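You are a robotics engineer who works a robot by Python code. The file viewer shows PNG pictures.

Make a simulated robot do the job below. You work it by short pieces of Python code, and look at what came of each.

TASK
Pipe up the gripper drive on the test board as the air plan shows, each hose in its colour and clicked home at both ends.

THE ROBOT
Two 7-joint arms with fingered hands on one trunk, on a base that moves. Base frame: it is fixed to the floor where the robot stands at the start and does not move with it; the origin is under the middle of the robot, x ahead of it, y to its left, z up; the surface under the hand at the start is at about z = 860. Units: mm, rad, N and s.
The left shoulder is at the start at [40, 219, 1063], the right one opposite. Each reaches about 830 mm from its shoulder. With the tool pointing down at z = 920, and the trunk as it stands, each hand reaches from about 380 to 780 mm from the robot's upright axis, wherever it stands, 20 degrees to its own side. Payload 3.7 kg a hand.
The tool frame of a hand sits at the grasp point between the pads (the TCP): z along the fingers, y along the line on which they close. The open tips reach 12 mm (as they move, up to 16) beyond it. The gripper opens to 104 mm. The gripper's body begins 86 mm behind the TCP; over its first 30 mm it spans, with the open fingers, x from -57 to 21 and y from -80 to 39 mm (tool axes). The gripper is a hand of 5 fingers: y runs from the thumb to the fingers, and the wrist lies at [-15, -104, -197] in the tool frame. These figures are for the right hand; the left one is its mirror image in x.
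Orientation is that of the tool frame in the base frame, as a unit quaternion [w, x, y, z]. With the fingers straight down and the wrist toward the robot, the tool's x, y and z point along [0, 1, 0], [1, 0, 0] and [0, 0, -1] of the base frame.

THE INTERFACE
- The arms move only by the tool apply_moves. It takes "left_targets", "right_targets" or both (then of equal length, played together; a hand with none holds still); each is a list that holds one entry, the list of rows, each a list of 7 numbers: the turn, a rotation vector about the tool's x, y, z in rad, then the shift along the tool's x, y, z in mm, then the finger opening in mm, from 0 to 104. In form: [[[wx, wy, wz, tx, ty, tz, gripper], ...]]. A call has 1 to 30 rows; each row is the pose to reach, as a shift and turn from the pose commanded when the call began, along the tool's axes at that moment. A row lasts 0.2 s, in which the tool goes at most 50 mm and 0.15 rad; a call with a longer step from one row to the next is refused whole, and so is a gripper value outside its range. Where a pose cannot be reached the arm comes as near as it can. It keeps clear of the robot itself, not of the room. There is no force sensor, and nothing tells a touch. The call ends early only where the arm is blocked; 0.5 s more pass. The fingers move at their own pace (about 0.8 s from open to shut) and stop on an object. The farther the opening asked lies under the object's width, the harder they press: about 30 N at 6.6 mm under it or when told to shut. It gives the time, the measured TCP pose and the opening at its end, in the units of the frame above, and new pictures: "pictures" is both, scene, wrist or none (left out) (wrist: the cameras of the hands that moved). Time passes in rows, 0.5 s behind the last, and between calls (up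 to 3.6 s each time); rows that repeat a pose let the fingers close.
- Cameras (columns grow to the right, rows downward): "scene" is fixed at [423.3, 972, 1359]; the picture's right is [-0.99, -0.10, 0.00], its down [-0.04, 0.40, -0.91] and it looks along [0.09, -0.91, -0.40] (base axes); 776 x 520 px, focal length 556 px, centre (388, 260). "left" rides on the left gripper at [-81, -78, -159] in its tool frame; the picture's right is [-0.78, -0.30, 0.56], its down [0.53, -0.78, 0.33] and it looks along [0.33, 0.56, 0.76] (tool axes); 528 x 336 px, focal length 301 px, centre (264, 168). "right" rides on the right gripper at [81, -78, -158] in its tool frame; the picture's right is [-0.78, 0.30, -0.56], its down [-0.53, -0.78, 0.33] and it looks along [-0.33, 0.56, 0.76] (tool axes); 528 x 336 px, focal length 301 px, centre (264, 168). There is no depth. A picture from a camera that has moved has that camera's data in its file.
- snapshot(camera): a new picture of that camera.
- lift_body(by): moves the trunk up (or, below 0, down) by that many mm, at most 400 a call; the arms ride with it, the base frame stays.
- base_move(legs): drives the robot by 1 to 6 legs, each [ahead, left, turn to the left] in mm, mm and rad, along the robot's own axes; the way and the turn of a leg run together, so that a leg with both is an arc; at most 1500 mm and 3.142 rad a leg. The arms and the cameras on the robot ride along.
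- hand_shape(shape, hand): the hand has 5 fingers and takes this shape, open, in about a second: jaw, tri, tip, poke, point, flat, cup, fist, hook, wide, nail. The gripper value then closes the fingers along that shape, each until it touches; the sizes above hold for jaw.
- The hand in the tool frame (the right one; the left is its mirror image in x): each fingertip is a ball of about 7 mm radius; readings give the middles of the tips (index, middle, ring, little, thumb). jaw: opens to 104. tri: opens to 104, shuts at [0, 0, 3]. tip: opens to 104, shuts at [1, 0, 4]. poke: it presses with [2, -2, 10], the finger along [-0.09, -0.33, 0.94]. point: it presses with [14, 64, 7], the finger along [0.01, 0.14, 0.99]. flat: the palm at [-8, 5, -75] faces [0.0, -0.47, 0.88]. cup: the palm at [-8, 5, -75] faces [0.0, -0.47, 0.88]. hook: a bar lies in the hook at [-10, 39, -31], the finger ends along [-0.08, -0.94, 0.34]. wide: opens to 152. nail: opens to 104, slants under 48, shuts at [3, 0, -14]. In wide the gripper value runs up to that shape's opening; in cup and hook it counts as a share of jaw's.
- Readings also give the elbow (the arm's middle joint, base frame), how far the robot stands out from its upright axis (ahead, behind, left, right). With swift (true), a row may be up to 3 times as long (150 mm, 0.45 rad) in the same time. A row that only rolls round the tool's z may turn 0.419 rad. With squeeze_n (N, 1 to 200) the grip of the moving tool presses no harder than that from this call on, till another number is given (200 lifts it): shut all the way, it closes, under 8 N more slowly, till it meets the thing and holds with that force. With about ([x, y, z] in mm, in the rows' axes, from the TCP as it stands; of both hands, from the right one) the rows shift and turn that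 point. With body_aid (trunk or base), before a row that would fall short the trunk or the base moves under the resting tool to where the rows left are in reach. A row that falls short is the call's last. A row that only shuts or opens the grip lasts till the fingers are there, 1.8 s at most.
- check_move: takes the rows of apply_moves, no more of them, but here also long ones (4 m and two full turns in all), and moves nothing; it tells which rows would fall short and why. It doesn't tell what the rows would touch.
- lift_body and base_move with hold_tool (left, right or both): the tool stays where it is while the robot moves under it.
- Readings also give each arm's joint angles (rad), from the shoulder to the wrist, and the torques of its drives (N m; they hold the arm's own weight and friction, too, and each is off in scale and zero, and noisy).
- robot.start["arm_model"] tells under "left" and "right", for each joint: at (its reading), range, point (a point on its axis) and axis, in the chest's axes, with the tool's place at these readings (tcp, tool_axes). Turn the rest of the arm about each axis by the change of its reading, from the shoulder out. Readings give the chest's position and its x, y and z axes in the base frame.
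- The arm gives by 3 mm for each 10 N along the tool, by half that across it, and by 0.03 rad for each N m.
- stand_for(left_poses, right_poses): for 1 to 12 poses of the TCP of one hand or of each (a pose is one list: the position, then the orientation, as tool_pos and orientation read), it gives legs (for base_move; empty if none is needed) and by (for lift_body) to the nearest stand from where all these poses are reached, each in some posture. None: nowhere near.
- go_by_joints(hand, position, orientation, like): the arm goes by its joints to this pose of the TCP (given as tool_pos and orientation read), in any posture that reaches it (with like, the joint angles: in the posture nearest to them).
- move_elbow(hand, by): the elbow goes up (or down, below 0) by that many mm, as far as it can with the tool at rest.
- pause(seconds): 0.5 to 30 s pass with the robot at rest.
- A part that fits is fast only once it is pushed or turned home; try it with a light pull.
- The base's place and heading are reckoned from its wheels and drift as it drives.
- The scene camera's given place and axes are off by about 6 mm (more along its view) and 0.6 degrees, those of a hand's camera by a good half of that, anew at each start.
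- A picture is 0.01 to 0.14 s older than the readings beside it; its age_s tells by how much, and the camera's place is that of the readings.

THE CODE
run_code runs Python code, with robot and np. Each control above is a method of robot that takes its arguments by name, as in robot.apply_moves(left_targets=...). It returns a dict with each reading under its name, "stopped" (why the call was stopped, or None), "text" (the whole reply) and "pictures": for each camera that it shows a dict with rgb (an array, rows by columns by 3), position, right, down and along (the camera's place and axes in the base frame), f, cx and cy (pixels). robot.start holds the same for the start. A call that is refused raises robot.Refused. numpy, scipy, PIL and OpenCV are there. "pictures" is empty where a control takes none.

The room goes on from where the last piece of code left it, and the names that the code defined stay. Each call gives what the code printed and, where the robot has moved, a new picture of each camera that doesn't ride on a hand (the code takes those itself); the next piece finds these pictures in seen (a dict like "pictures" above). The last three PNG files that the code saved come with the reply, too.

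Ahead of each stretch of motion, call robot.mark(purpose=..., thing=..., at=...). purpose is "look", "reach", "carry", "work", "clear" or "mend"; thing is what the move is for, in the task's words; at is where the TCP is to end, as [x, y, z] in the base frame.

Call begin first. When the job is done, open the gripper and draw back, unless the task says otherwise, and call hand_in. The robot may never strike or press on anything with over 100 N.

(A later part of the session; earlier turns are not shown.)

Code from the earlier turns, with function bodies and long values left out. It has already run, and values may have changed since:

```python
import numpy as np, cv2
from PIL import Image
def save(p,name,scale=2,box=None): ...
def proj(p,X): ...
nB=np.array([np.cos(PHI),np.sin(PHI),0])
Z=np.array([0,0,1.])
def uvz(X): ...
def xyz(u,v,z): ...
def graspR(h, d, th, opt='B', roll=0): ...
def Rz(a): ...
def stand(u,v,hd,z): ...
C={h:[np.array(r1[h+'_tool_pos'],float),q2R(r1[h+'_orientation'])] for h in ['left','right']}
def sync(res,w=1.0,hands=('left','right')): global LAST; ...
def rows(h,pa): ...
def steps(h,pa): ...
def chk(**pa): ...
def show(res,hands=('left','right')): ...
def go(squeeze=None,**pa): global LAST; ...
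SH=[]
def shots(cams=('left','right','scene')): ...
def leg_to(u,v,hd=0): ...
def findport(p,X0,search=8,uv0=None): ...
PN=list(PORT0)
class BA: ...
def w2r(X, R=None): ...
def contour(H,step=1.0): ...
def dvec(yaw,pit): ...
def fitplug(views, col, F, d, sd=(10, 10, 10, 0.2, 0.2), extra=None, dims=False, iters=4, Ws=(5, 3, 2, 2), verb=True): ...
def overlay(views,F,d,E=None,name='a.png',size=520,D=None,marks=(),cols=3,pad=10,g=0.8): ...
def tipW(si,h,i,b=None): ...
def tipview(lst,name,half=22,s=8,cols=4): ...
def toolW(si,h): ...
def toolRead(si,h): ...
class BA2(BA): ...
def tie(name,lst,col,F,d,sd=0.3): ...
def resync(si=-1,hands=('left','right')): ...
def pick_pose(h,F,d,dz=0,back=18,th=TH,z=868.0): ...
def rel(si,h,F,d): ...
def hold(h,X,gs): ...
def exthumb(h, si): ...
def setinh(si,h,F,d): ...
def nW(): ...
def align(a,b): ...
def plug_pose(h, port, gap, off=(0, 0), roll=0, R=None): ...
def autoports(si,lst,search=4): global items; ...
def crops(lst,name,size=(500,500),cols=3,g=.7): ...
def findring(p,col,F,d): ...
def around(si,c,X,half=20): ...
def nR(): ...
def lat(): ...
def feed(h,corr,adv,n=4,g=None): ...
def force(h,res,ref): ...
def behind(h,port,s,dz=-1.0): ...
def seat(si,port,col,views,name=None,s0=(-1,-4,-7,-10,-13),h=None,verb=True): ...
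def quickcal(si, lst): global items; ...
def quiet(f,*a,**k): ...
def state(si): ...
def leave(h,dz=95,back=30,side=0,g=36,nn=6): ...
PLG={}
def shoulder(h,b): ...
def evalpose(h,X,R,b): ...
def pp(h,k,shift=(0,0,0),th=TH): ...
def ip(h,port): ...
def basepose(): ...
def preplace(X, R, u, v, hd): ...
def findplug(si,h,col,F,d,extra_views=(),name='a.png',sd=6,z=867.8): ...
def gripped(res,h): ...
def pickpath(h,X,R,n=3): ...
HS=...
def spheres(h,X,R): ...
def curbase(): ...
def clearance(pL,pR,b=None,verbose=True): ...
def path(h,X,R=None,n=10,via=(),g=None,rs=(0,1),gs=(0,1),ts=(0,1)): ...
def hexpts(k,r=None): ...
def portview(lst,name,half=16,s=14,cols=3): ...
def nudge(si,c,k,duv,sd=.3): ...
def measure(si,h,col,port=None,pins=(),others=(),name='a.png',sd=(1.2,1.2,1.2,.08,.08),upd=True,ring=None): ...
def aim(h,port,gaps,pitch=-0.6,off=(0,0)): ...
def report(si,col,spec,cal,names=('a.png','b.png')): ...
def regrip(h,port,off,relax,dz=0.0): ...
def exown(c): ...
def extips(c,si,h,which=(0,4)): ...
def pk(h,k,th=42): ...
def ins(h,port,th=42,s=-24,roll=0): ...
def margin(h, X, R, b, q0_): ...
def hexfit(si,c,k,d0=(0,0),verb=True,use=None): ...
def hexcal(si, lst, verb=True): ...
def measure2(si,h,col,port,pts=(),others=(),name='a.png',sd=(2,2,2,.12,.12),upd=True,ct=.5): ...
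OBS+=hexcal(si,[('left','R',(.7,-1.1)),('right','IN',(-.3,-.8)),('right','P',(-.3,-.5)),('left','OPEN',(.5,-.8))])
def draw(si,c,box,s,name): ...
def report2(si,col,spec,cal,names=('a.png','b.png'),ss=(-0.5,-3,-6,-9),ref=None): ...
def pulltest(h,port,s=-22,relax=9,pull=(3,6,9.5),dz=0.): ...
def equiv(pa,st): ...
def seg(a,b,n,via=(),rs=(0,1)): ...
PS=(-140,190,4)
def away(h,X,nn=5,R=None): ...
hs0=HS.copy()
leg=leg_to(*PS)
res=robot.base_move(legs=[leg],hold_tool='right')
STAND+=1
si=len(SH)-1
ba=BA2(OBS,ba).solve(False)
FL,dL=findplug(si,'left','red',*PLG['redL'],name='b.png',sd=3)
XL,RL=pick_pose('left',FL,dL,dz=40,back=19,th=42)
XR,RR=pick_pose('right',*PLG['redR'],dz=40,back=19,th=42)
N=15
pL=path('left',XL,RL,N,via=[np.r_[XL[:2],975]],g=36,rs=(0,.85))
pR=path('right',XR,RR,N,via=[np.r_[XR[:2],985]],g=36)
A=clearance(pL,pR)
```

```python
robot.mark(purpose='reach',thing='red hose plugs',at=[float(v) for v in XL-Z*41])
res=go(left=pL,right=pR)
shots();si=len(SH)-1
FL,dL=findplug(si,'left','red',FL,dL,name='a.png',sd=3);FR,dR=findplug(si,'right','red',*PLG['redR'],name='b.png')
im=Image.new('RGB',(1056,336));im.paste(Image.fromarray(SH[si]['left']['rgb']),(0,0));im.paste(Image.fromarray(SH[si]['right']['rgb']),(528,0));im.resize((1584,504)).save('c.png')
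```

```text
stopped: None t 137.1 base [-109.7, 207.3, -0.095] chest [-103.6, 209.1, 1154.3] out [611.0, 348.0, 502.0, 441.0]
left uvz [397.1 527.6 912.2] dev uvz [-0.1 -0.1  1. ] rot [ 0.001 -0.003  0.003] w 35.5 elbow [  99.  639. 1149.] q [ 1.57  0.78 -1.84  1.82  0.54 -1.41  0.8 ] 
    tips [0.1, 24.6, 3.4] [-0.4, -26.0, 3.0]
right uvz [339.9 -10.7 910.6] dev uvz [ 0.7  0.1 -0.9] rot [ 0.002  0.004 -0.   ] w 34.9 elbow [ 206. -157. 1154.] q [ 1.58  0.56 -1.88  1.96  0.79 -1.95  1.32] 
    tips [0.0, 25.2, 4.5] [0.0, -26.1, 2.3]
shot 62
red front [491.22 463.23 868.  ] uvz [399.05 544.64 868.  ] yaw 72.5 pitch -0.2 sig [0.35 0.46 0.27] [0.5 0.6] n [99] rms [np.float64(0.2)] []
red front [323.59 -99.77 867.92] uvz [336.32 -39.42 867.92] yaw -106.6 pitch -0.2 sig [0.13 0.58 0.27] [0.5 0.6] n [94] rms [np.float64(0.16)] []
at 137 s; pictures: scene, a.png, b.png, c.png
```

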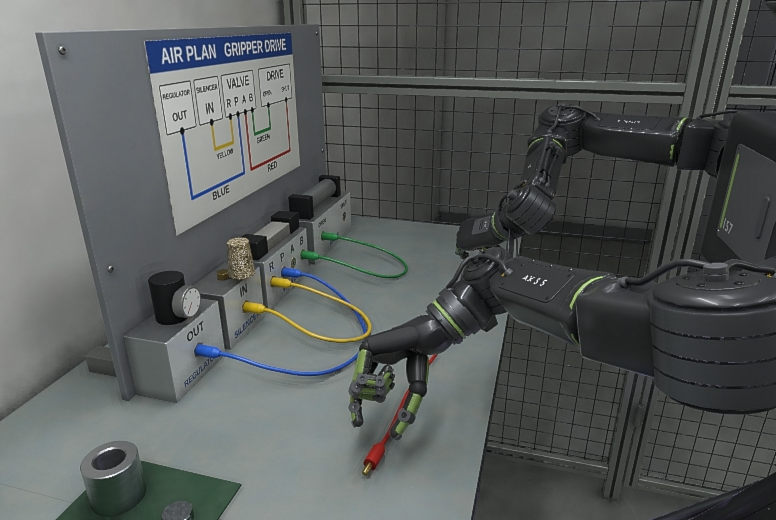

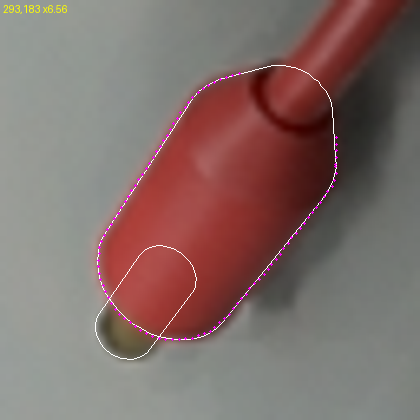

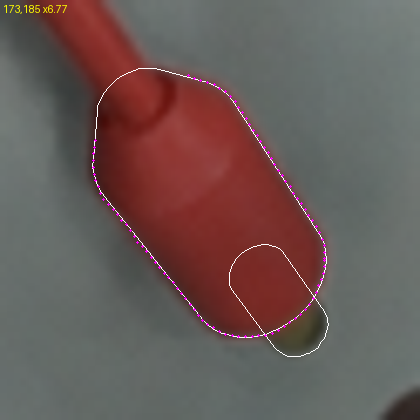

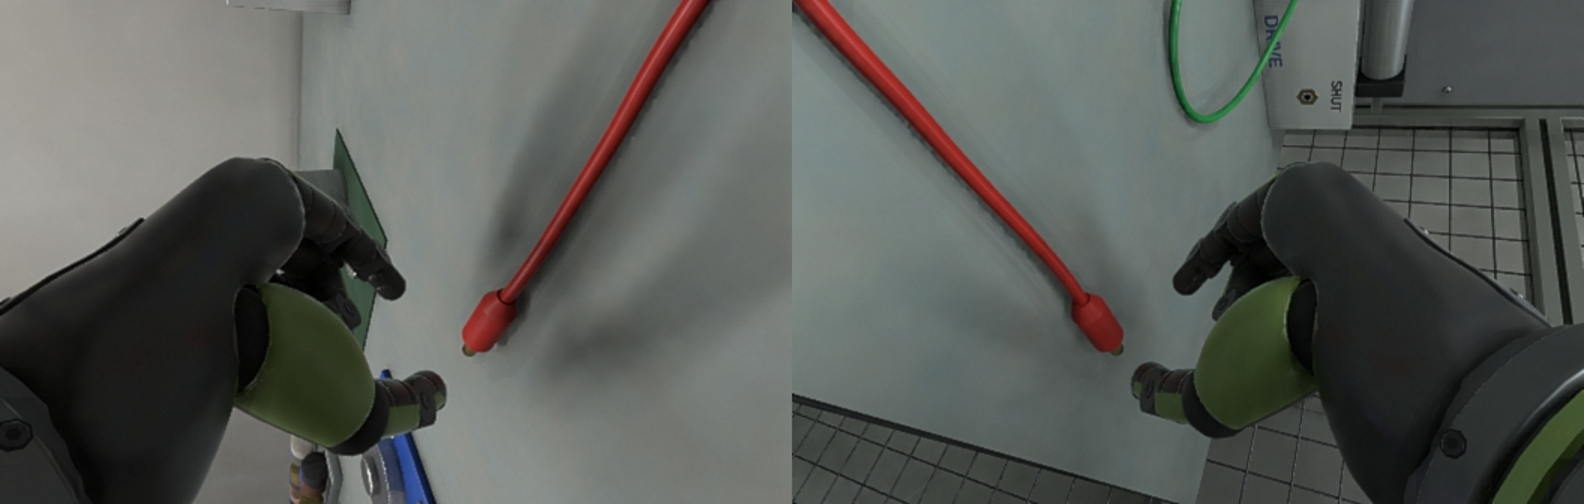

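```python
resync()
XL,RL=pick_pose('left',FL,dL,z=867.0,back=19,th=42);XR,RR=pick_pose('right',FR,dR,z=867.0,back=19,th=42)
pL=pickpath('left',XL,RL);pR=pickpath('right',XR,RR)
t=robot.check_move(left_targets=[rows('left',pL)],right_targets=[rows('right',pR)])['text'];print(t[:100]);assert t.startswith('every row')
robot.mark(purpose='reach',thing='red hose plugs',at=[float(v) for v in XL])
res=go(squeeze=10,left=pL,right=pR)
print(gripped(res,'left'),gripped(res,'right'))
shots(('left','right'));si=len(SH)-1
setinh(si,'left',FL,dL);setinh(si,'right',FR,dR)
measure(si,'left','red',name='a.png');measure(si,'right','red',name='b.png')
for st in [(10,205,5),(25,215,6),(30,225,7),(30,235,6),(25,230,4)]:
    b=stand(*st,1156);o=[]
    for h,port in (('left','A'),('right','SHUT')):
        for s in (-90,-52,-10):
            ev=evalpose(h,*ins(h,port,s=s),b);o.append(f'{ev[0]:.0f} ev {uvz(ev[2])[1]:.0f}')
    print(st,' | '.join(o))
```

```text
every row is in reach
left fingertips at the last pose, as now bent (base frame): [[510.0, 442.0, 86
stopped: None t 139.6 base [-109.7, 207.3, -0.095] chest [-104.0, 209.6, 1157.5] out [603.0, 347.0, 497.0, 435.0]
left uvz [397.2 526.4 871.4] dev uvz [ 0.5 -0.8  1.2] rot [ 0.002 -0.002 -0.004] w 15.7 elbow [ 102.  631. 1132.] q [ 1.49  0.76 -1.89  1.77  0.46 -1.36  0.87] 
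    tips [-0.2, 13.9, 4.2] [-0.3, -12.6, 2.4]
right uvz [337.3 -12.1 871.7] dev uvz [-0.9  2.5  1.2] rot [ 0.002 -0.002  0.002] w 16.2 elbow [ 208. -152. 1149.] q [ 1.57  0.53 -2.    1.92  0.76 -1.86  1.41] 
    tips [1.3, 12.9, 3.0] [0.6, -13.8, 1.9]
26.5 26.700000000000003
shot 63
left in hand [13.59 -0.8  17.04] [ 0.739 -0.003  0.673]
right in hand [-14.62  -0.45  18.31] [-0.742 -0.003  0.67 ]
red front [491.66 463.03 869.09] uvz [399.52 544.53 869.09] yaw 73.2 pitch 0.2 sig [0.92 0.95 0.56] [1.4 1. ] n [31] rms [np.float64(0.17)] []
  ring [277.5 208. ] 0.3 extra res [-0.6 -0. ] tips [array([-19.1, -13.8,  -1.3]), array([-20. ,  12.5,  -0.1])]
left in hand [14.29 -0.32 16.19] [ 0.744 -0.016  0.668]
red front [324.2  -97.97 867.85] uvz [336.59 -37.54 867.85] yaw -106.8 pitch 0.8 sig [0.79 1.09 0.66] [2.1 1.8] n [42] rms [np.float64(0.29)] []
  ring [245.8 202.3] 0 extra res [] tips [array([-20.3,  13.1,   0.6]), array([-20.4, -13.5,   1.8])]
right in hand [-13.17  -0.37  17.1 ] [-0.754 -0.006  0.657]
(10, 205, 5) 517 ev 457 | 551 ev 432 | 589 ev 386 | 517 ev -296 | 548 ev -275 | 584 ev -237
(25, 215, 6) 512 ev 464 | 545 ev 440 | 583 ev 400 | 508 ev -292 | 538 ev -275 | 573 ev -244
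(30, 225, 7) 515 ev 465 | 549 ev 441 | 586 ev 399 | 508 ev -284 | 538 ev -268 | 572 ev -239
(30, 235, 6) 517 ev 467 | 550 ev 444 | 587 ev 402 | 516 ev -274 | 546 ev -256 | 580 ev -224
(25, 230, 4) 511 ev 468 | 545 ev 446 | 582 ev 407 | 521 ev -276 | 552 ev -256 | 586 ev -220
at 140 s; pictures: scene, a.png, b.png
```

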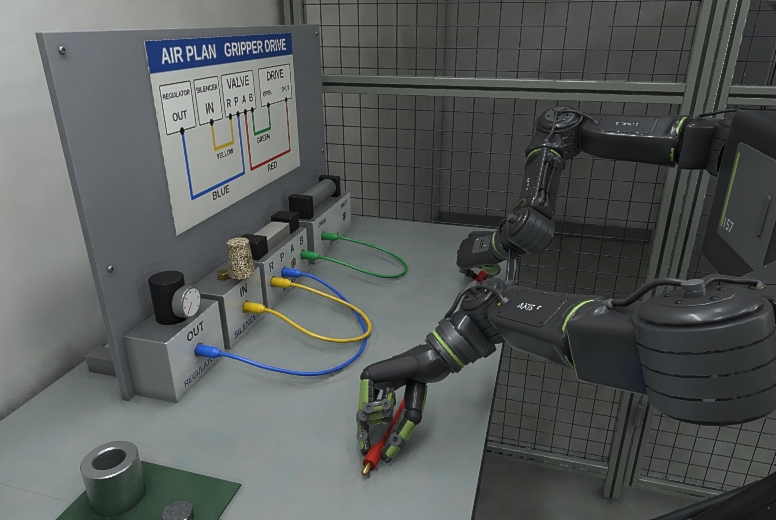

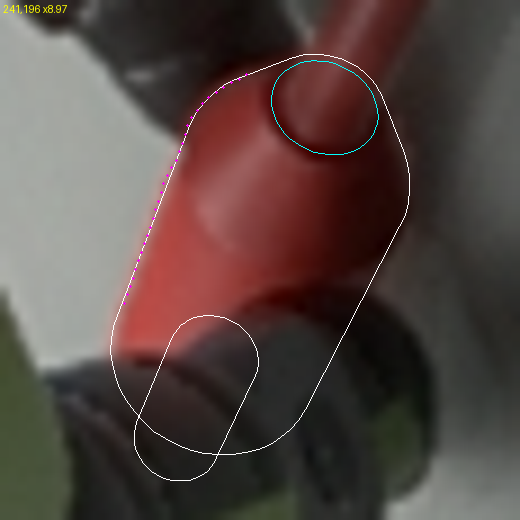

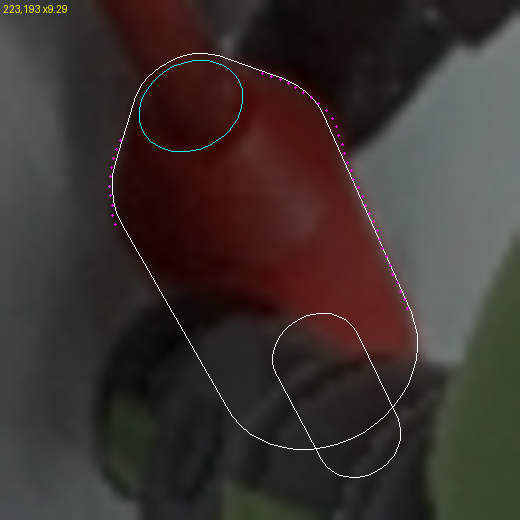

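```python
IS=(25,222,5)
XL,RL=preplace(xyz(580,375,958),graspR('left',Rz(np.radians(15))@nB,42),*IS)
XR,RR=preplace(xyz(530,-15,955),graspR('right',Rz(np.radians(-72))@nB,42),*IS)
N=11
pL=path('left',XL,RL,N,via=[C['left'][0]+Z*80],rs=(0.08,1));pR=path('right',XR,RR,N,via=[C['right'][0]+Z*75+nB*12],rs=(0.1,1))
A=clearance(pL,pR);print(A[:,-1].max(),steps('left',pL),steps('right',pR))
t=robot.check_move(left_targets=[rows('left',pL)],right_targets=[rows('right',pR)])['text'];print(t[:200]);assert t.startswith('every row')
assert max(steps('left',pL)[1],steps('right',pR)[1])<.15 and A[:,-1].max()<548
robot.mark(purpose='carry',thing='red hose to A and SHUT',at=[float(v) for v in ins('left','A',s=-46)[0]])
res=go(squeeze=10,left=pL,right=pR);print(gripped(res,'left'),gripped(res,'right'))
if not res['stopped'] and min(gripped(res,'left'),gripped(res,'right'))>24:
    leg=leg_to(*IS);print(leg)
    res=robot.base_move(legs=[leg]);STAND+=1;sync(res);show(res)
    if res['stopped']: print(res['text'])
shots();si=len(SH)-1
save(SH[si]['left'],'a.png',2);save(SH[si]['right'],'b.png',2)
for c in ('left','right'): print(c,{k:proj(ba.cam(si,c),ba.pt(k)).round(0) for k in PN})
```

```text
L uvz        R uvz       | L board sil table | R board sil table | hands elbowR reachL reachR bendL bendR span
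[[ 397.  527.  874.  339.  -15.  874.  266.  302.   17.  314.  387.   17.  158. -166.  419.  383.  136.  194.  545.]
 [ 397.  520.  899.  343.  -16.  898.  267.  301.   42.  312.  386.   40.  173. -174.  398.  372.  126.  193.  539.]
 [ 399.  490.  927.  348.  -22.  924.  269.  298.   69.  312.  389.   67.  199. -192.  376.  352.  105.  188.  515.]
 [ 403.  439.  946.  353.  -32.  942.  269.  274.   89.  309.  395.   85.  217. -215.  370.  335.   87.  180.  474.]
 [ 407.  369.  956.  358.  -47.  953.  259.  252.   99.  307.  404.   96.  219. -239.  379.  321.   72.  169.  419.]
 [ 410.  337.  958.  360.  -53.  955.  255.  239.  101.  307.  409.   98.  210. -251.  389.  315.   65.  163.  393.]]
544.8264232230696 (np.float64(35.8), 0.146) (np.float64(14.6), 0.053)
every row is in reach
left fingertips at the last pose, as now bent (base frame): [[467.0, 244.0, 956.0], [430.0, 257.0, 1008.0], [438.0, 262.0, 1024.0], [444.0, 262.0, 1035.0], [464.0, 271.0, 957.0]]
stopped: None t 142.8 base [-109.7, 207.3, -0.095] chest [-104.5, 208.6, 1157.1] out [580.0, 347.0, 498.0, 521.0]
left uvz [410.2 336.7 959.1] dev uvz [ 0.7 -0.3  1.1] rot [-0.002  0.    -0.003] w 13.3 elbow [  97.  636. 1202.] q [ 1.78  0.76 -1.98  1.9   0.87 -0.5  -0.02] 
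    tips [-1.1, 14.2, 3.4] [0.0, -12.5, 2.5]
right uvz [359.2 -52.6 955.4] dev uvz [-0.3  0.4  0.4] rot [-0.    -0.002 -0.002] w 13.2 elbow [ 151. -240. 1205.] q [ 1.84  0.86 -2.05  2.2   0.65 -1.56  0.99] 
    tips [1.2, 12.7, 3.9] [1.0, -14.2, 3.2]
26.7 26.9
[173.1476724360064, 23.021994453473056, -0.00012044423369093893]
stopped: None t 145.0 base [64.9, 214.4, -0.087] chest [70.1, 215.1, 1156.2] out [580.0, 347.0, 498.0, 522.0]
left uvz [578.  374.9 957.2] dev uvz [0. 0. 0.] rot [ 0. -0.  0.] w 13.3 elbow [ 266.  670. 1198.] q [ 1.78  0.76 -1.98  1.9   0.87 -0.5  -0.02] 
    tips [-1.1, 14.2, 3.4] [0.0, -12.5, 2.5]
right uvz [529.9 -14.8 955.6] dev uvz [0. 0. 0.] rot [0. 0. 0.] w 13.2 elbow [ 319. -199. 1209.] q [ 1.84  0.87 -2.05  2.2   0.64 -1.55  0.98] 
    tips [0.9, 11.8, 3.6] [1.0, -14.2, 3.2]
shot 64
left {'OUT': array([292., 306.]), 'IN': array([260., 174.]), 'R': array([242.,  99.]), 'P': array([235.,  69.]), 'A': array([228.,  43.]), 'B': array([222.,  18.]), 'OPEN': array([209., -38.]), 'SHUT': array([195., -95.])}
right {'OUT': array([  158., -1142.]), 'IN': array([ 227., -386.]), 'R': array([ 249., -144.]), 'P': array([256., -70.]), 'A': array([262., -10.]), 'B': array([266.,  41.]), 'OPEN': array([275., 140.]), 'SHUT': array([283., 224.])}
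at 145 s; pictures: scene, a.png, b.png
```

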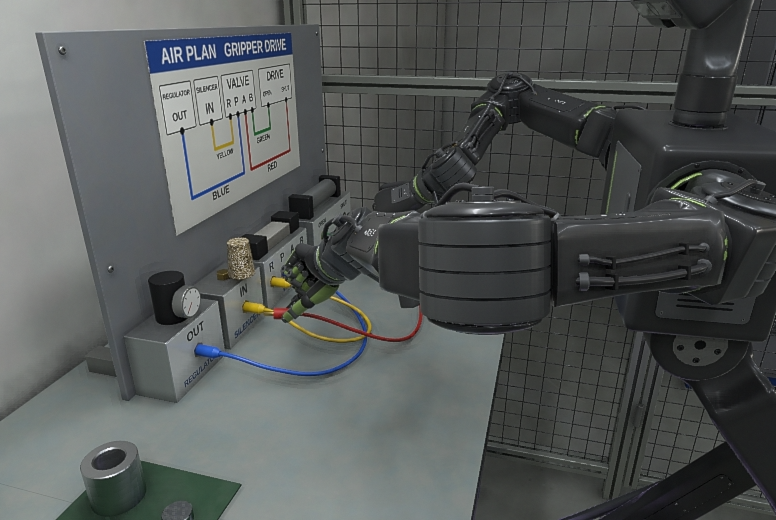

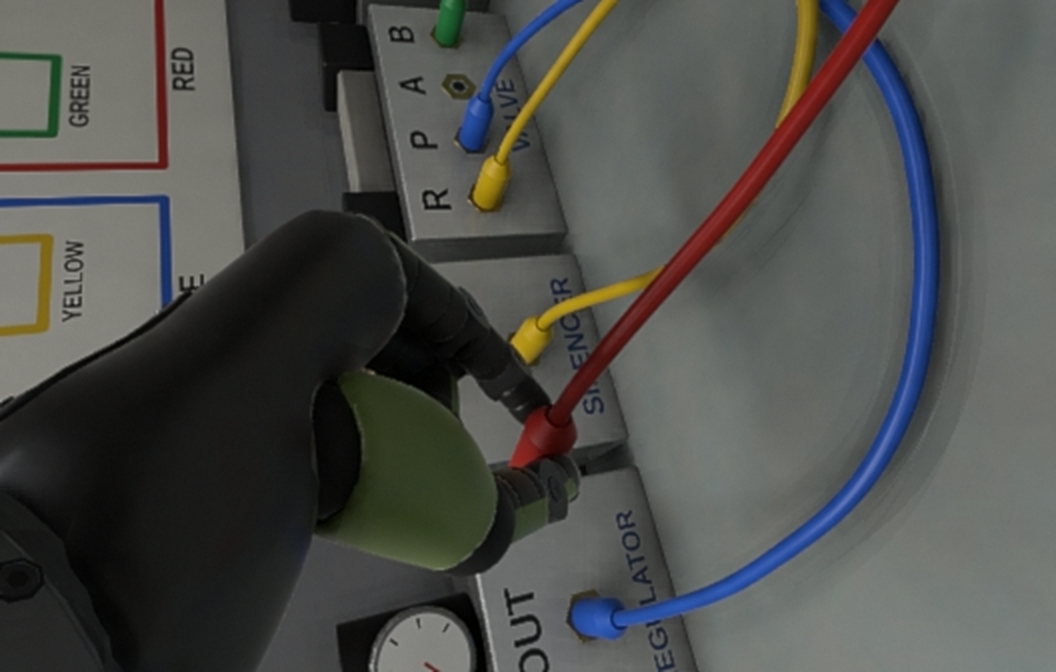

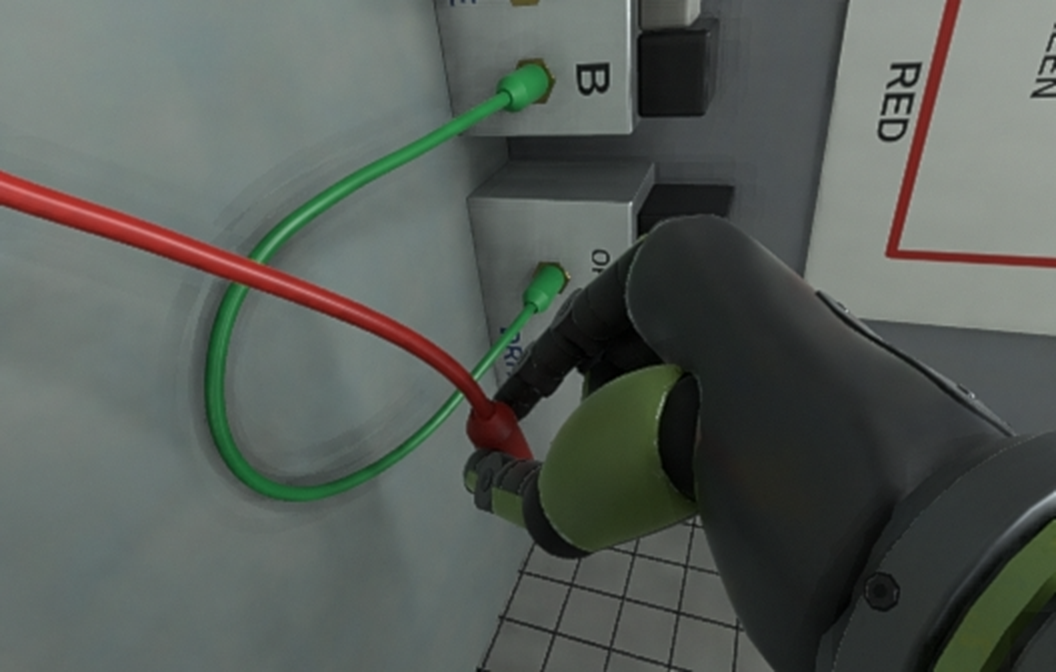

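```python
n0=len(OBS)
p=ba.cam(si,'left');u=findport(p,ba.pt('A'),3,uv0=np.array([229.5,43.2]));OBS.append((si,'left','A',u))
tmp=[(si,'left','OUT',np.array([294.,308.]),1.0),(si,'right','B',np.array([267.,40.7]),1.0)]
ba=BA2(OBS+tmp,ba).solve(False);print(ba.g(('st',5)),ba.sig[ba.ix[('st',5)]])
for c,k in [('left','OUT'),('left','R'),('left','P'),('left','B'),('right','B'),('right','OPEN')]:
    r=hexfit(si,c,k)
    if r is not None and r[1].max()<.4: OBS.append((si,c,k,proj(ba.cam(si,c),ba.pt(k))+r[0],float(max(.25,r[1].max()))))
ba=BA2(OBS,ba).solve(False);print(ba.g(('st',5)),ba.sig[ba.ix[('st',5)]],ba.g(('st',4)))
portview([(si,'left','A'),(si,'left','OUT'),(si,'left','R'),(si,'right','B'),(si,'right','OPEN'),(si,'left','B')],'a.png',half=16,s=11)
measure(si,'left','red',others=['scene'],name='b.png');measure(si,'right','red',name='c.png')
```

```text
[ 0.9175 -1.3162 -0.002 ] [1.4324 1.5525 0.0051]
64 left OUT too few
64 left R shift [ 0.41 -0.19] sd [0.23 0.25] edges {0: 5, 1: 3} res 0.09
64 left P too few
64 left B shift [-0.23  0.36] sd [0.16 0.17] edges {0: 2, 1: 2, 2: 6, 3: 4} res 0.2
64 right B shift [0.09 0.84] sd [0.09 0.09] edges {0: 8, 1: 9, 2: 11, 3: 10, 4: 9} res 0.32
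64 right OPEN shift [0.28 0.02] sd [0.11 0.11] edges {0: 6, 1: 7, 2: 8, 3: 6, 4: 3} res 0.43
[ 1.1458 -0.0706 -0.0052] [1.4963 1.2237 0.0044] [-0.9    -7.9156 -0.0094]
red front [662.34 261.4  954.99] uvz [603.94 377.2  954.99] yaw 5.7 pitch 2.2 sig [0.42 0.64 0.48] [1.2 0.9] n [48, 27] rms [np.float64(0.23), np.float64(0.37)] []
  ring [279.3 207.9] 0.29 extra res [ 0.1 -0.5] tips [array([-21.8, -13.6,   0.1]), array([-20.8,  12.9,   1.4])]
left in hand [14.86 -0.06 17.49] [ 0.768 -0.027  0.64 ]
red front [ 520.31 -133.92  951.24] uvz [535.97 -37.32 951.24] yaw -82.8 pitch 1.4 sig [0.78 0.85 0.57] [1.2 1.1] n [49] rms [np.float64(0.19)] []
  ring [241.3 204.9] 0.11 extra res [ 0.9 -0.2] tips [array([-19.2,  12.7,   1.1]), array([-19.3, -13.1,   1.3])]
right in hand [-12.47  -1.17  17.18] [-0.76  -0.007  0.65 ]
at 145 s; pictures: a.png, b.png, c.png
```

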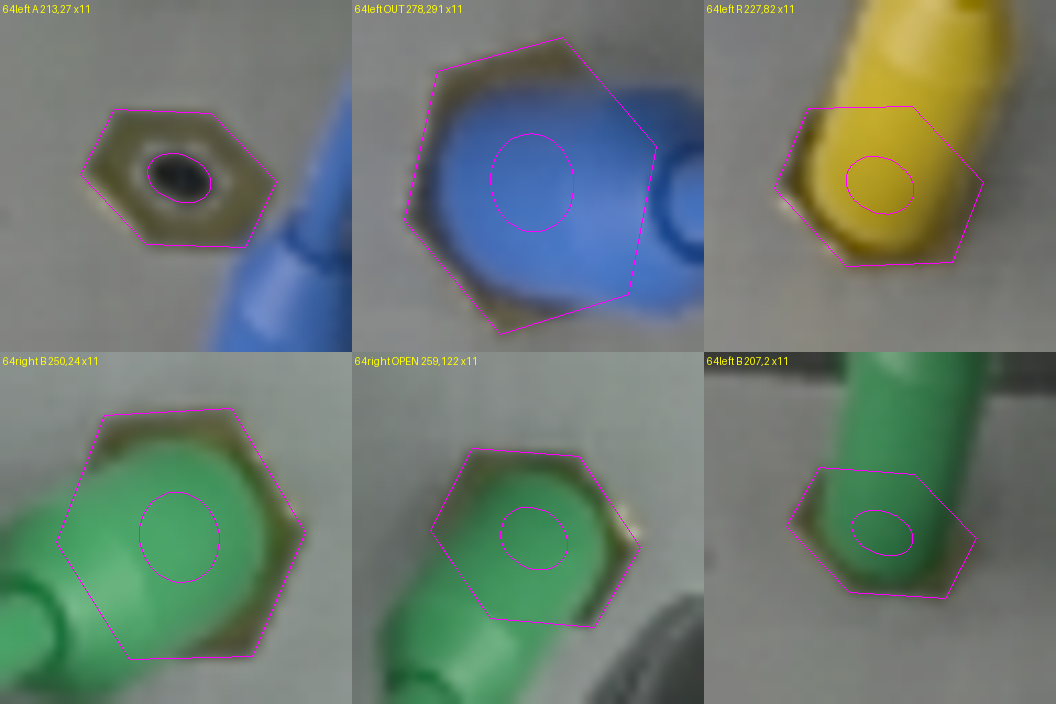

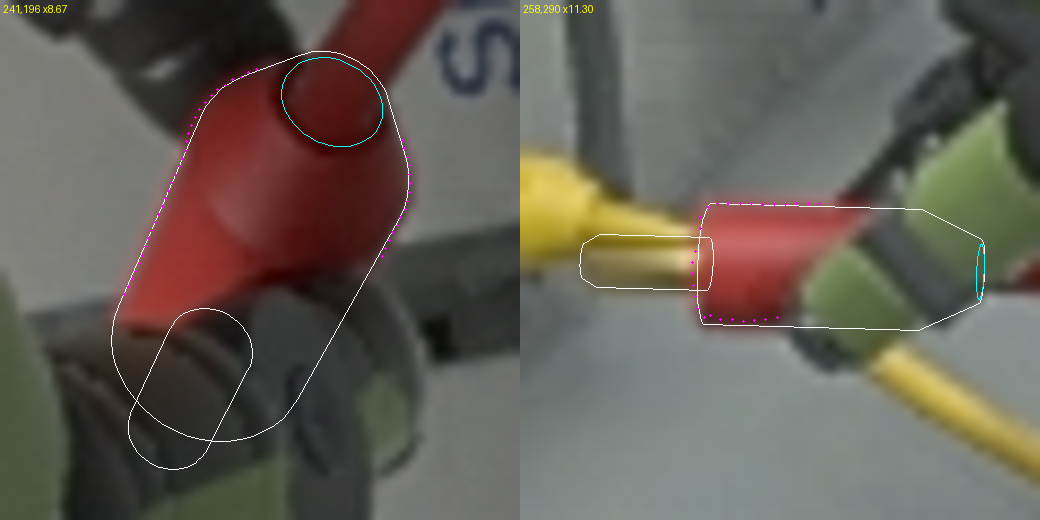

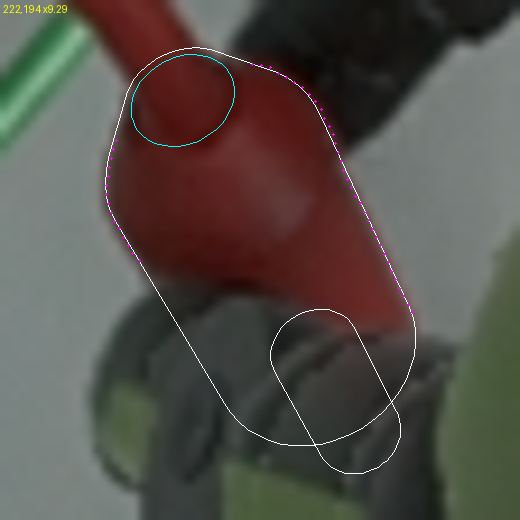

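```python
resync();n=nR()
XL,RL=w2r(*plug_pose('left','A',10));XR,RR=w2r(*plug_pose('right','SHUT',10))
N=15
pL=path('left',XL,RL,N,via=[XL-n*75+Z*55+lat()*60,XL-n*55+Z*45],rs=(0,0.7))
pR=path('right',XR,RR,N,via=[XR-n*80+Z*45+lat()*50,XR-n*45+Z*25],rs=(0.0,0.85))
A=clearance(pL,pR);chk(left=pL,right=pR);print(A[:,13].min())
```

```text
L uvz        R uvz       | L board sil table | R board sil table | hands elbowR reachL reachR bendL bendR span
[[ 579.  367.  958.  532.  -19.  956.   83.   92.  101.  138.  271.   99.  211. -220.  390.  310.   65.  159.  389.]
 [ 579.  313.  961.  544.  -52.  956.   82.   65.  104.  129.  299.   99.  224. -260.  399.  307.   68.  129.  367.]
 [ 582.  234.  962.  565. -102.  954.   79.   79.  105.  108.  342.   97.  216. -289.  425.  337.   70.   85.  336.]
 [ 591.  175.  958.  587. -141.  948.   71.  119.  102.   82.  380.   91.  207. -296.  457.  390.   67.   58.  316.]
 [ 605.  136.  950.  608. -168.  939.   57.  142.   93.   57.  410.   82.  206. -293.  490.  452.   62.   64.  304.]
 [ 624.  114.  935.  630. -184.  928.   38.  131.   79.   34.  428.   71.  211. -279.  519.  513.   58.   91.  298.]
 [ 644.  108.  920.  648. -189.  918.   18.  117.   63.   16.  431.   61.  213. -264.  542.  544.   54.  103.  297.]
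 [ 652.  108.  914.  655. -189.  915.   10.  111.   57.    9.  431.   58.  213. -260.  550.  550.   53.  103.  297.]]
left max step (np.float64(40.9), 0.034)
right max step (np.float64(27.6), 0.124)
every row is in reach
left fingertips at the last pose, as now bent (base frame): [[661.0, -26.0, 910.0], [631.0, -4.0, 964.0], [640.0, -4.0, 981.0], [646.0, -3.0, 992.0], [666.0, -1.0, 912.0]]
right fingertips at the last pose, as now bent (base frame): [[613.0, -293.0, 911.0], [577.0, -302.0, 965.0], [585.0, -304.0, 982.0], [591.0, -307.0, 992.0], [608.0, -318.0, 912.0]]
-296.16231559475915
at 145 s; pictures: scene
```

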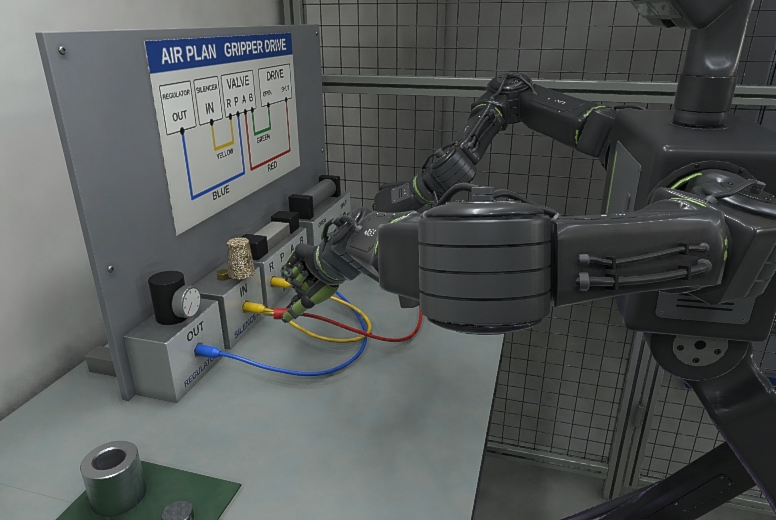

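```python
res=go(squeeze=10,left=pL,right=pR)
print(gripped(res,'left'),gripped(res,'right'))
shots();si=len(SH)-1
save(SH[si]['left'],'a.png',2);save(SH[si]['right'],'b.png',2);save(SH[si]['scene'],'c.png',6,box=(240,180,440,330))
```

```text
stopped: None t 149.3 base [64.9, 214.4, -0.087] chest [70.6, 210.6, 1155.8] out [630.0, 347.0, 272.0, 623.0]
left uvz [652.3 108.5 913.5] dev uvz [ 0.6  1.  -0.1] rot [ 0.005 -0.001  0.005] w 13.3 elbow [ 364.  446. 1145.] q [ 1.55 -0.03 -1.83  1.07  1.46 -0.43 -0.68] 
    tips [-1.1, 14.2, 3.4] [0.0, -12.5, 2.5]
right uvz [ 655.  -188.1  914.9] dev uvz [0.2 1.2 0.2] rot [ 0.002  0.002 -0.003] w 13.2 elbow [ 250. -263. 1142.] q [ 1.47  1.18 -1.71  1.06  2.55 -0.91 -2.27] 
    tips [0.9, 11.8, 3.6] [1.3, -13.2, 3.1]
26.7 25.0
shot 65
at 149 s; pictures: scene, a.png, b.png, c.png
```

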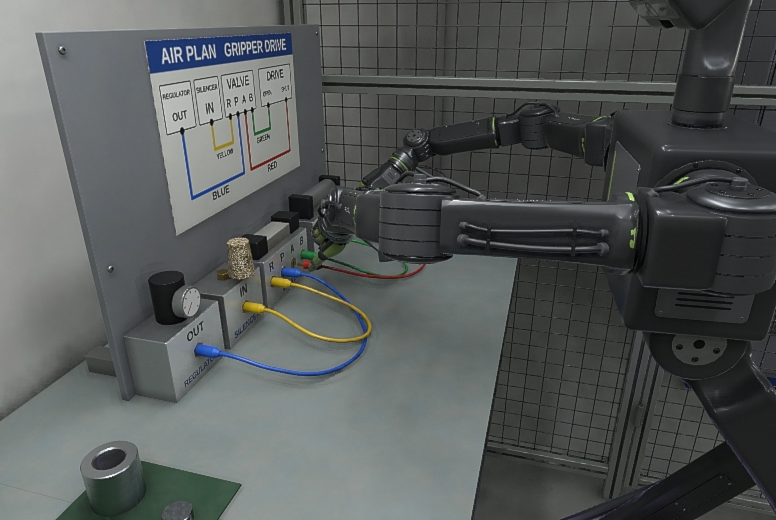

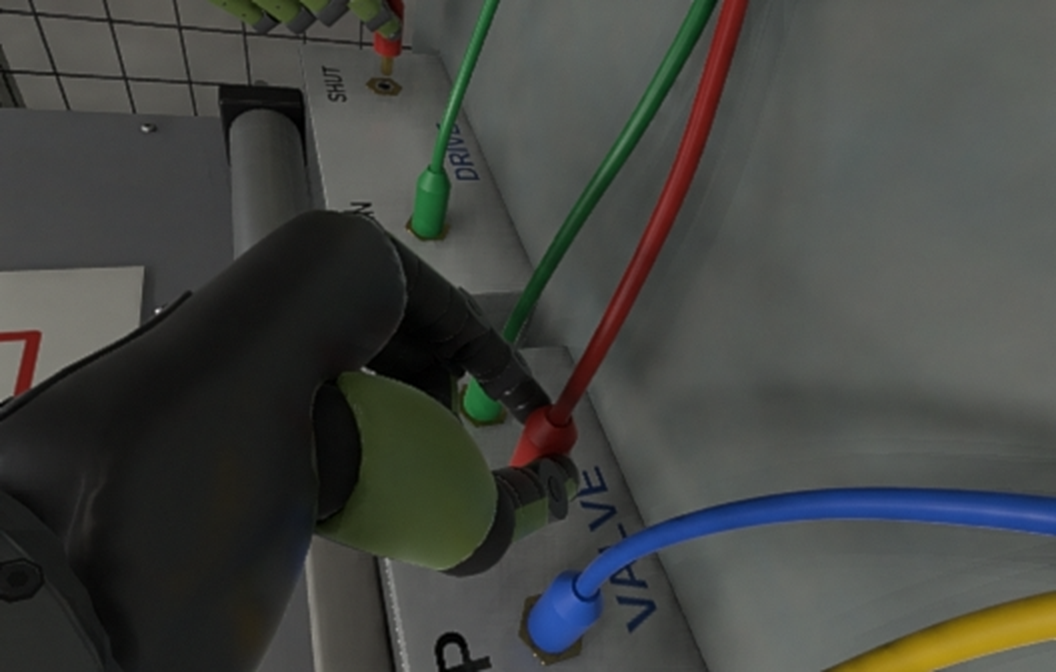

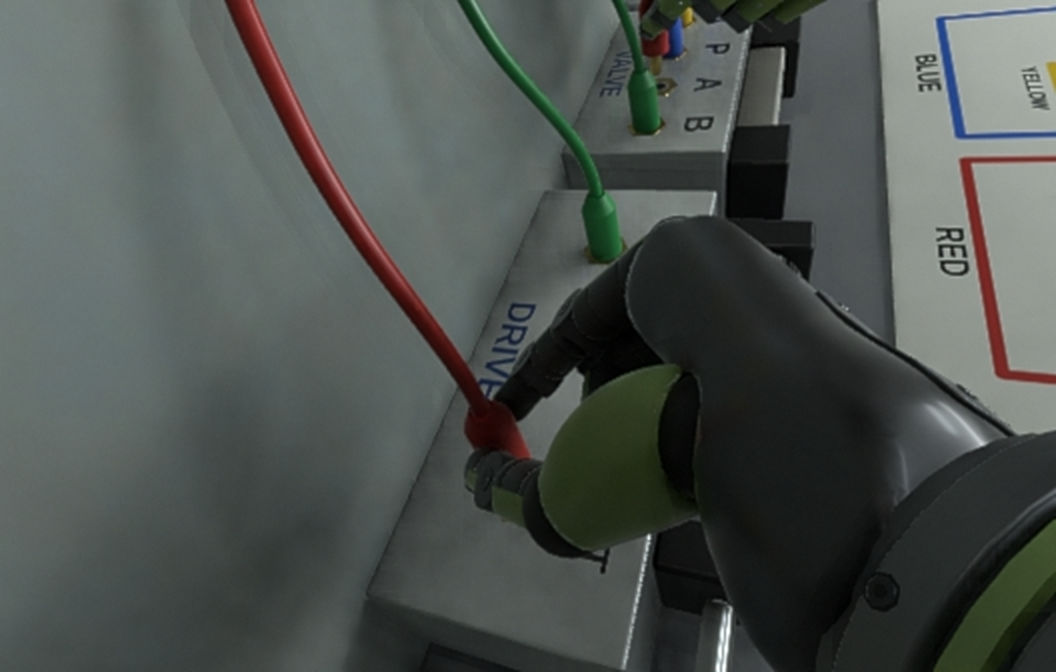

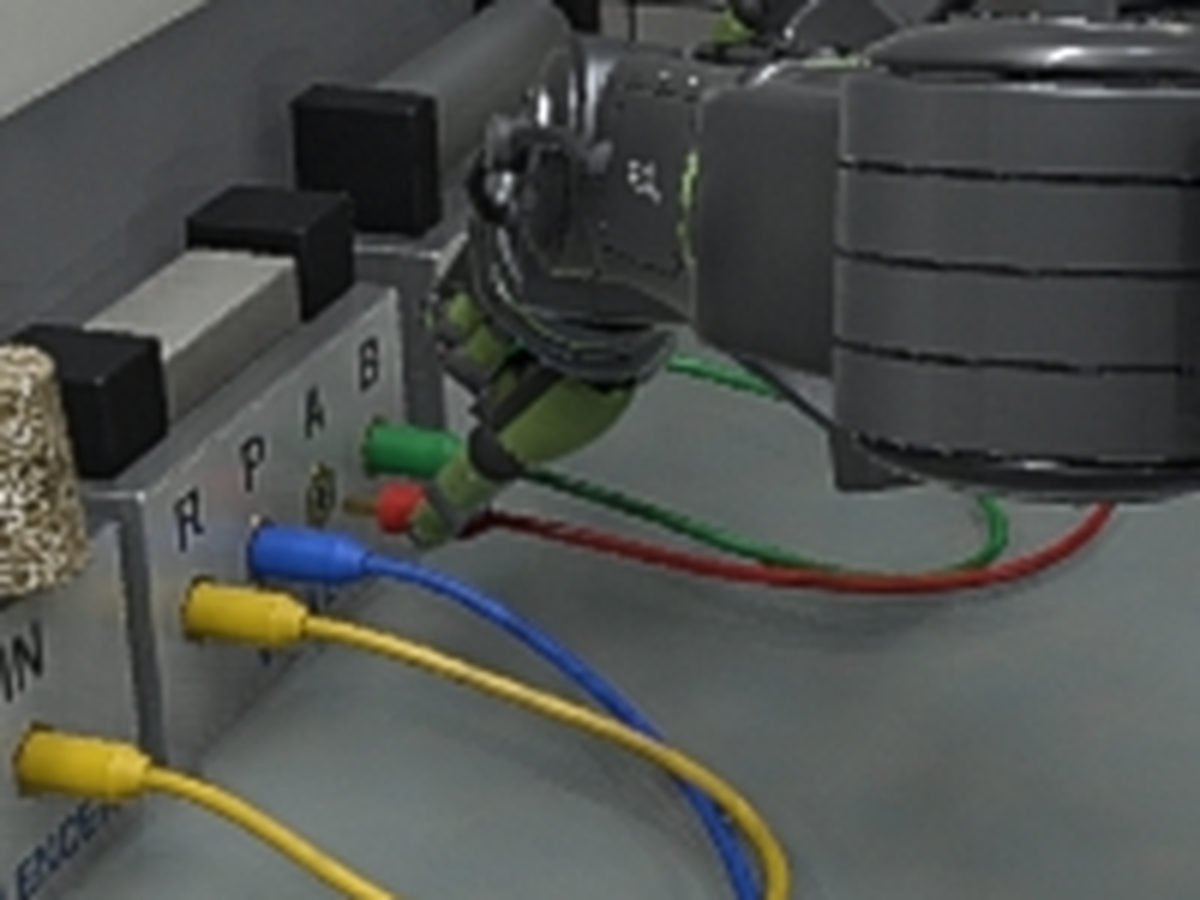

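```python
n0=len(OBS)
for c,k in [('left','SHUT'),('left','OPEN'),('left','B'),('left','P'),('right','OPEN'),('right','B'),('right','A')]:
    r=hexfit(si,c,k)
    if r is not None and r[1].max()<.4: OBS.append((si,c,k,proj(ba.cam(si,c),ba.pt(k))+r[0],float(max(.2,r[1].max()))))
p=ba.cam(si,'left');print(findport(p,ba.pt('SHUT'),3)-proj(p,ba.pt('SHUT')))
ba=BA2(OBS,ba).solve(False);print(ba.g(('st',5)),ba.g((si,'left')).round(4),ba.g((si,'right')).round(4))
portview([(si,'left','SHUT'),(si,'left','OPEN'),(si,'left','P'),(si,'right','A'),(si,'right','B'),(si,'right','OPEN')],'a.png',half=18,s=12)
crops([(si,'left',(262,190,302,230)),(si,'left',(178,15,210,47)),(si,'scene',(286,250,316,280)),(si,'right',(222,188,262,228)),(si,'right',(314,15,346,47))],'b.png',size=(520,520),g=.55)
```

```text
65 left SHUT shift [0.94 0.1 ] sd [0.17 0.13] edges {0: 3, 1: 2, 2: 5, 3: 3, 4: 1, 5: 3} res 0.16
65 left OPEN shift [0.84 0.36] sd [0.13 0.12] edges {0: 5, 1: 6, 2: 8, 3: 5, 5: 2} res 0.3
65 left B shift [1.1  0.53] sd [0.14 0.1 ] edges {0: 5, 1: 12, 2: 9, 4: 2} res 0.43
65 left P shift [1.1  1.03] sd [0.11 0.1 ] edges {0: 4, 1: 12, 2: 13, 3: 3, 4: 1} res 0.26
65 right OPEN shift [-0.31  0.47] sd [0.14 0.16] edges {0: 2, 2: 6, 4: 5, 5: 6} res 0.51
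65 right B shift [0.54 0.65] sd [0.17 0.14] edges {0: 1, 2: 3, 3: 6, 4: 3, 5: 3} res 0.32
65 right A shift [-0.1   0.93] sd [0.23 0.16] edges {1: 2, 2: 3, 3: 5, 4: 1} res 0.34
[ 1.0364 -0.0675]
[ 0.621  -0.3378 -0.004 ] [ 0.0153 -0.514   0.6531 -0.001  -0.0001 -0.0003] [-0.1821  0.2727  0.1698 -0.001   0.0001  0.001 ]
at 149 s; pictures: a.png, b.png
```

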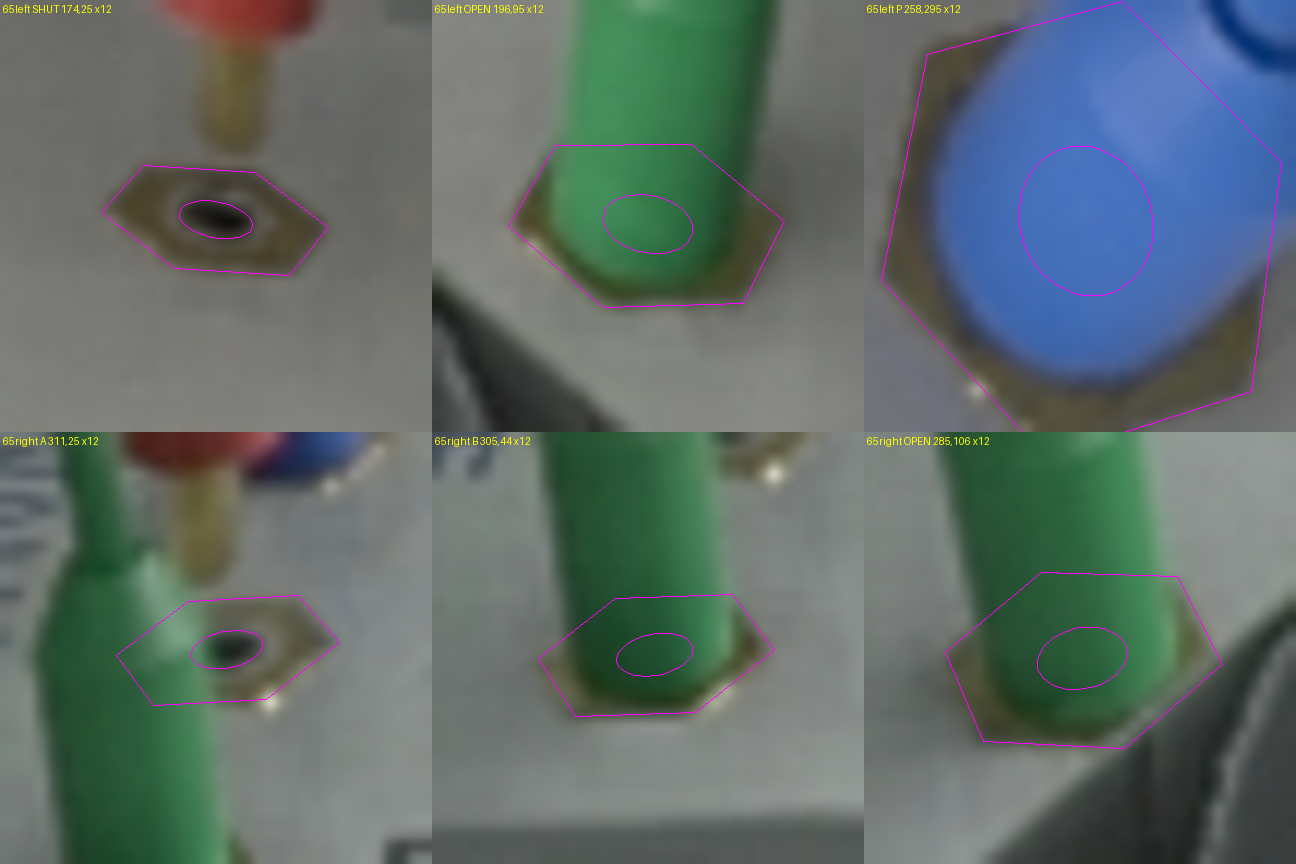

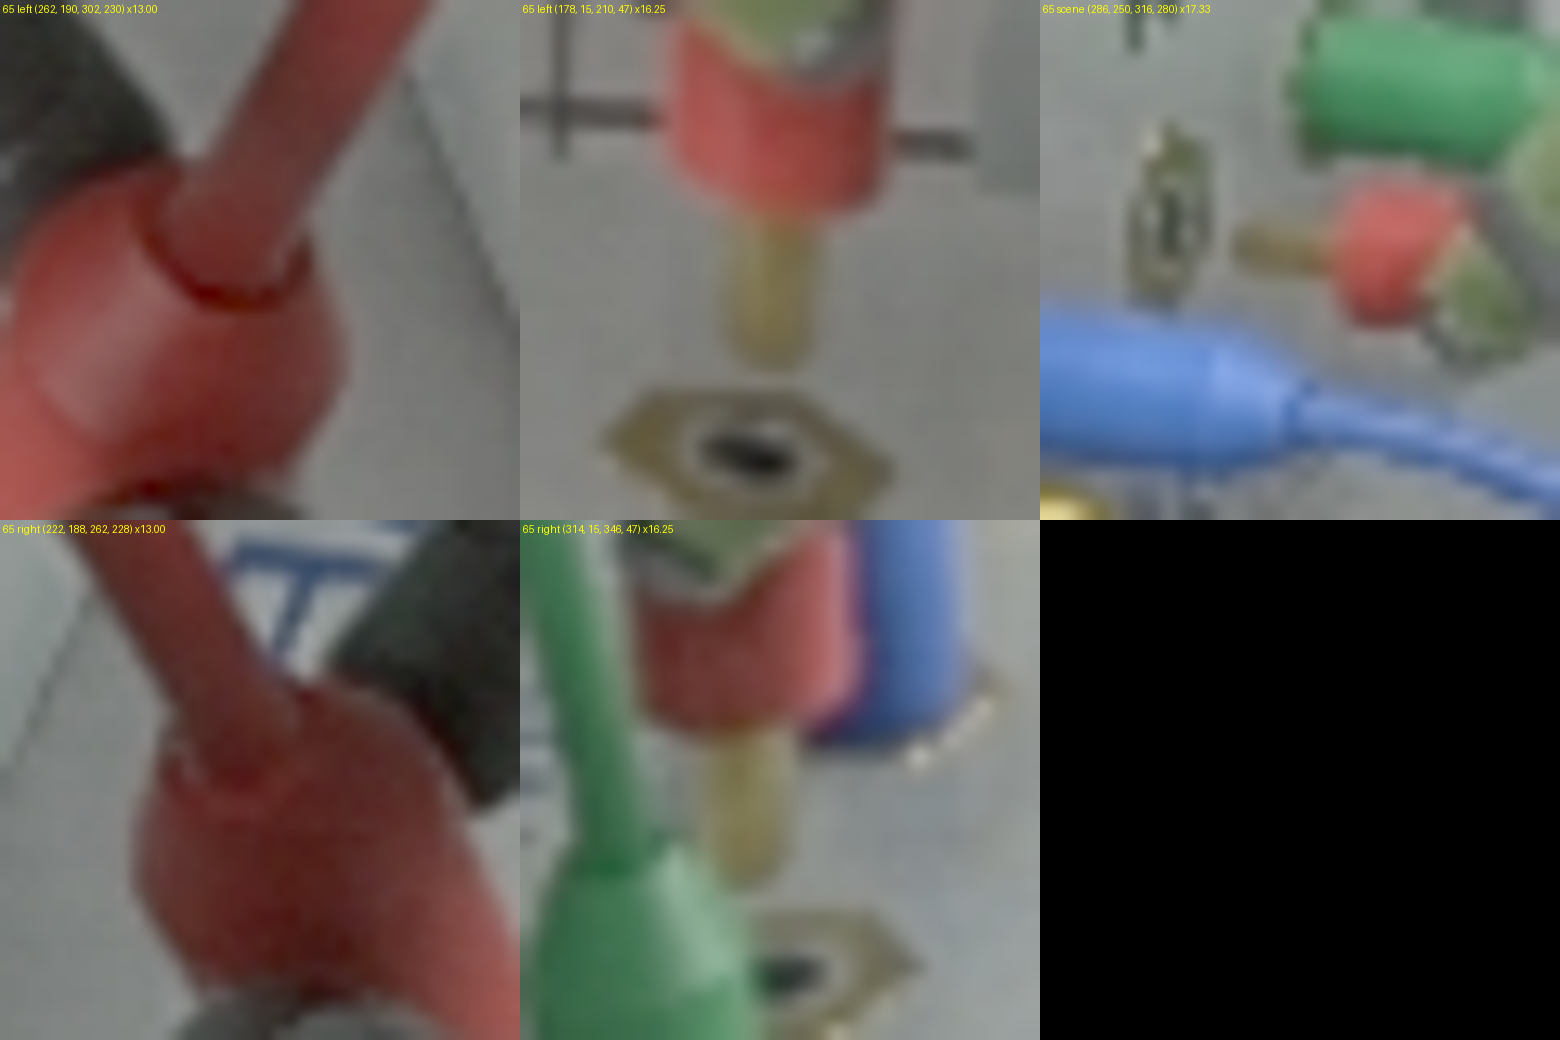

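```python
measure2(si,'left','red','A',pts=[('left',-36,(279.2,207.1)),('right',13,(327.9,35.2),(.25,.4)),('scene',13,(298.9,264.2),(.35,.2))],others=['scene','right'],name='a.png')
measure2(si,'right','red','SHUT',pts=[('right',-36,(240.5,204.2),.8),('left',13,(193.4,35.2),(.2,.4))],others=['left'],name='b.png')
for c,k in (('scene','A'),):
    p=ba.cam(si,c);print(findport(p,ba.pt(k),3)-proj(p,ba.pt(k)))
```

```text
marks only: gap 8.28 left -0.32 up -1.66 yaw 0.3 pitch -1.6
red front [684.78 -22.21 908.56] uvz [677.45 102.37 908.56] yaw -11.0 pitch -1.3 sig [0.22 0.25 0.14] [0.6 0.4] n [48, 19, 40] rms [np.float64(0.3), np.float64(0.4), np.float64(0.76)] []
  extra res [ 0.3  0.7  0.6 -0.3  0.6 -0.8  1.6  1.2] tips [array([-23. , -12.4,   1. ]), array([-22.4,  14.1,   2.5])]
left in hand [14.95  1.34 19.52] [ 0.753 -0.015  0.658]
  A: gap 8.30  ball left -0.82 up -1.47   yaw -0.3 pitch -1.3
  marks only: gap 9.34 left 2.90 up -0.51 yaw 1.1 pitch -0.9
red front [ 629.8  -311.2   909.41] uvz [ 675.8  -191.81  909.41] yaw -10.2 pitch -0.4 sig [0.21 0.29 0.13] [0.8 0.4] n [45, 35] rms [np.float64(0.25), np.float64(0.34)] []
  extra res [ 0.1  0.3 -0.7 -0.  -0.2  1.5] tips [array([-19.4,  12.3,   2.1]), array([-20. , -12.5,   2.2])]
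right in hand [-11.96  -0.57  18.17] [-0.757  0.001  0.653]
  SHUT: gap 9.01  ball left 2.53 up -0.44   yaw 0.4 pitch -0.4
[ 0.1258 -0.1564]
at 149 s; pictures: a.png, b.png
```

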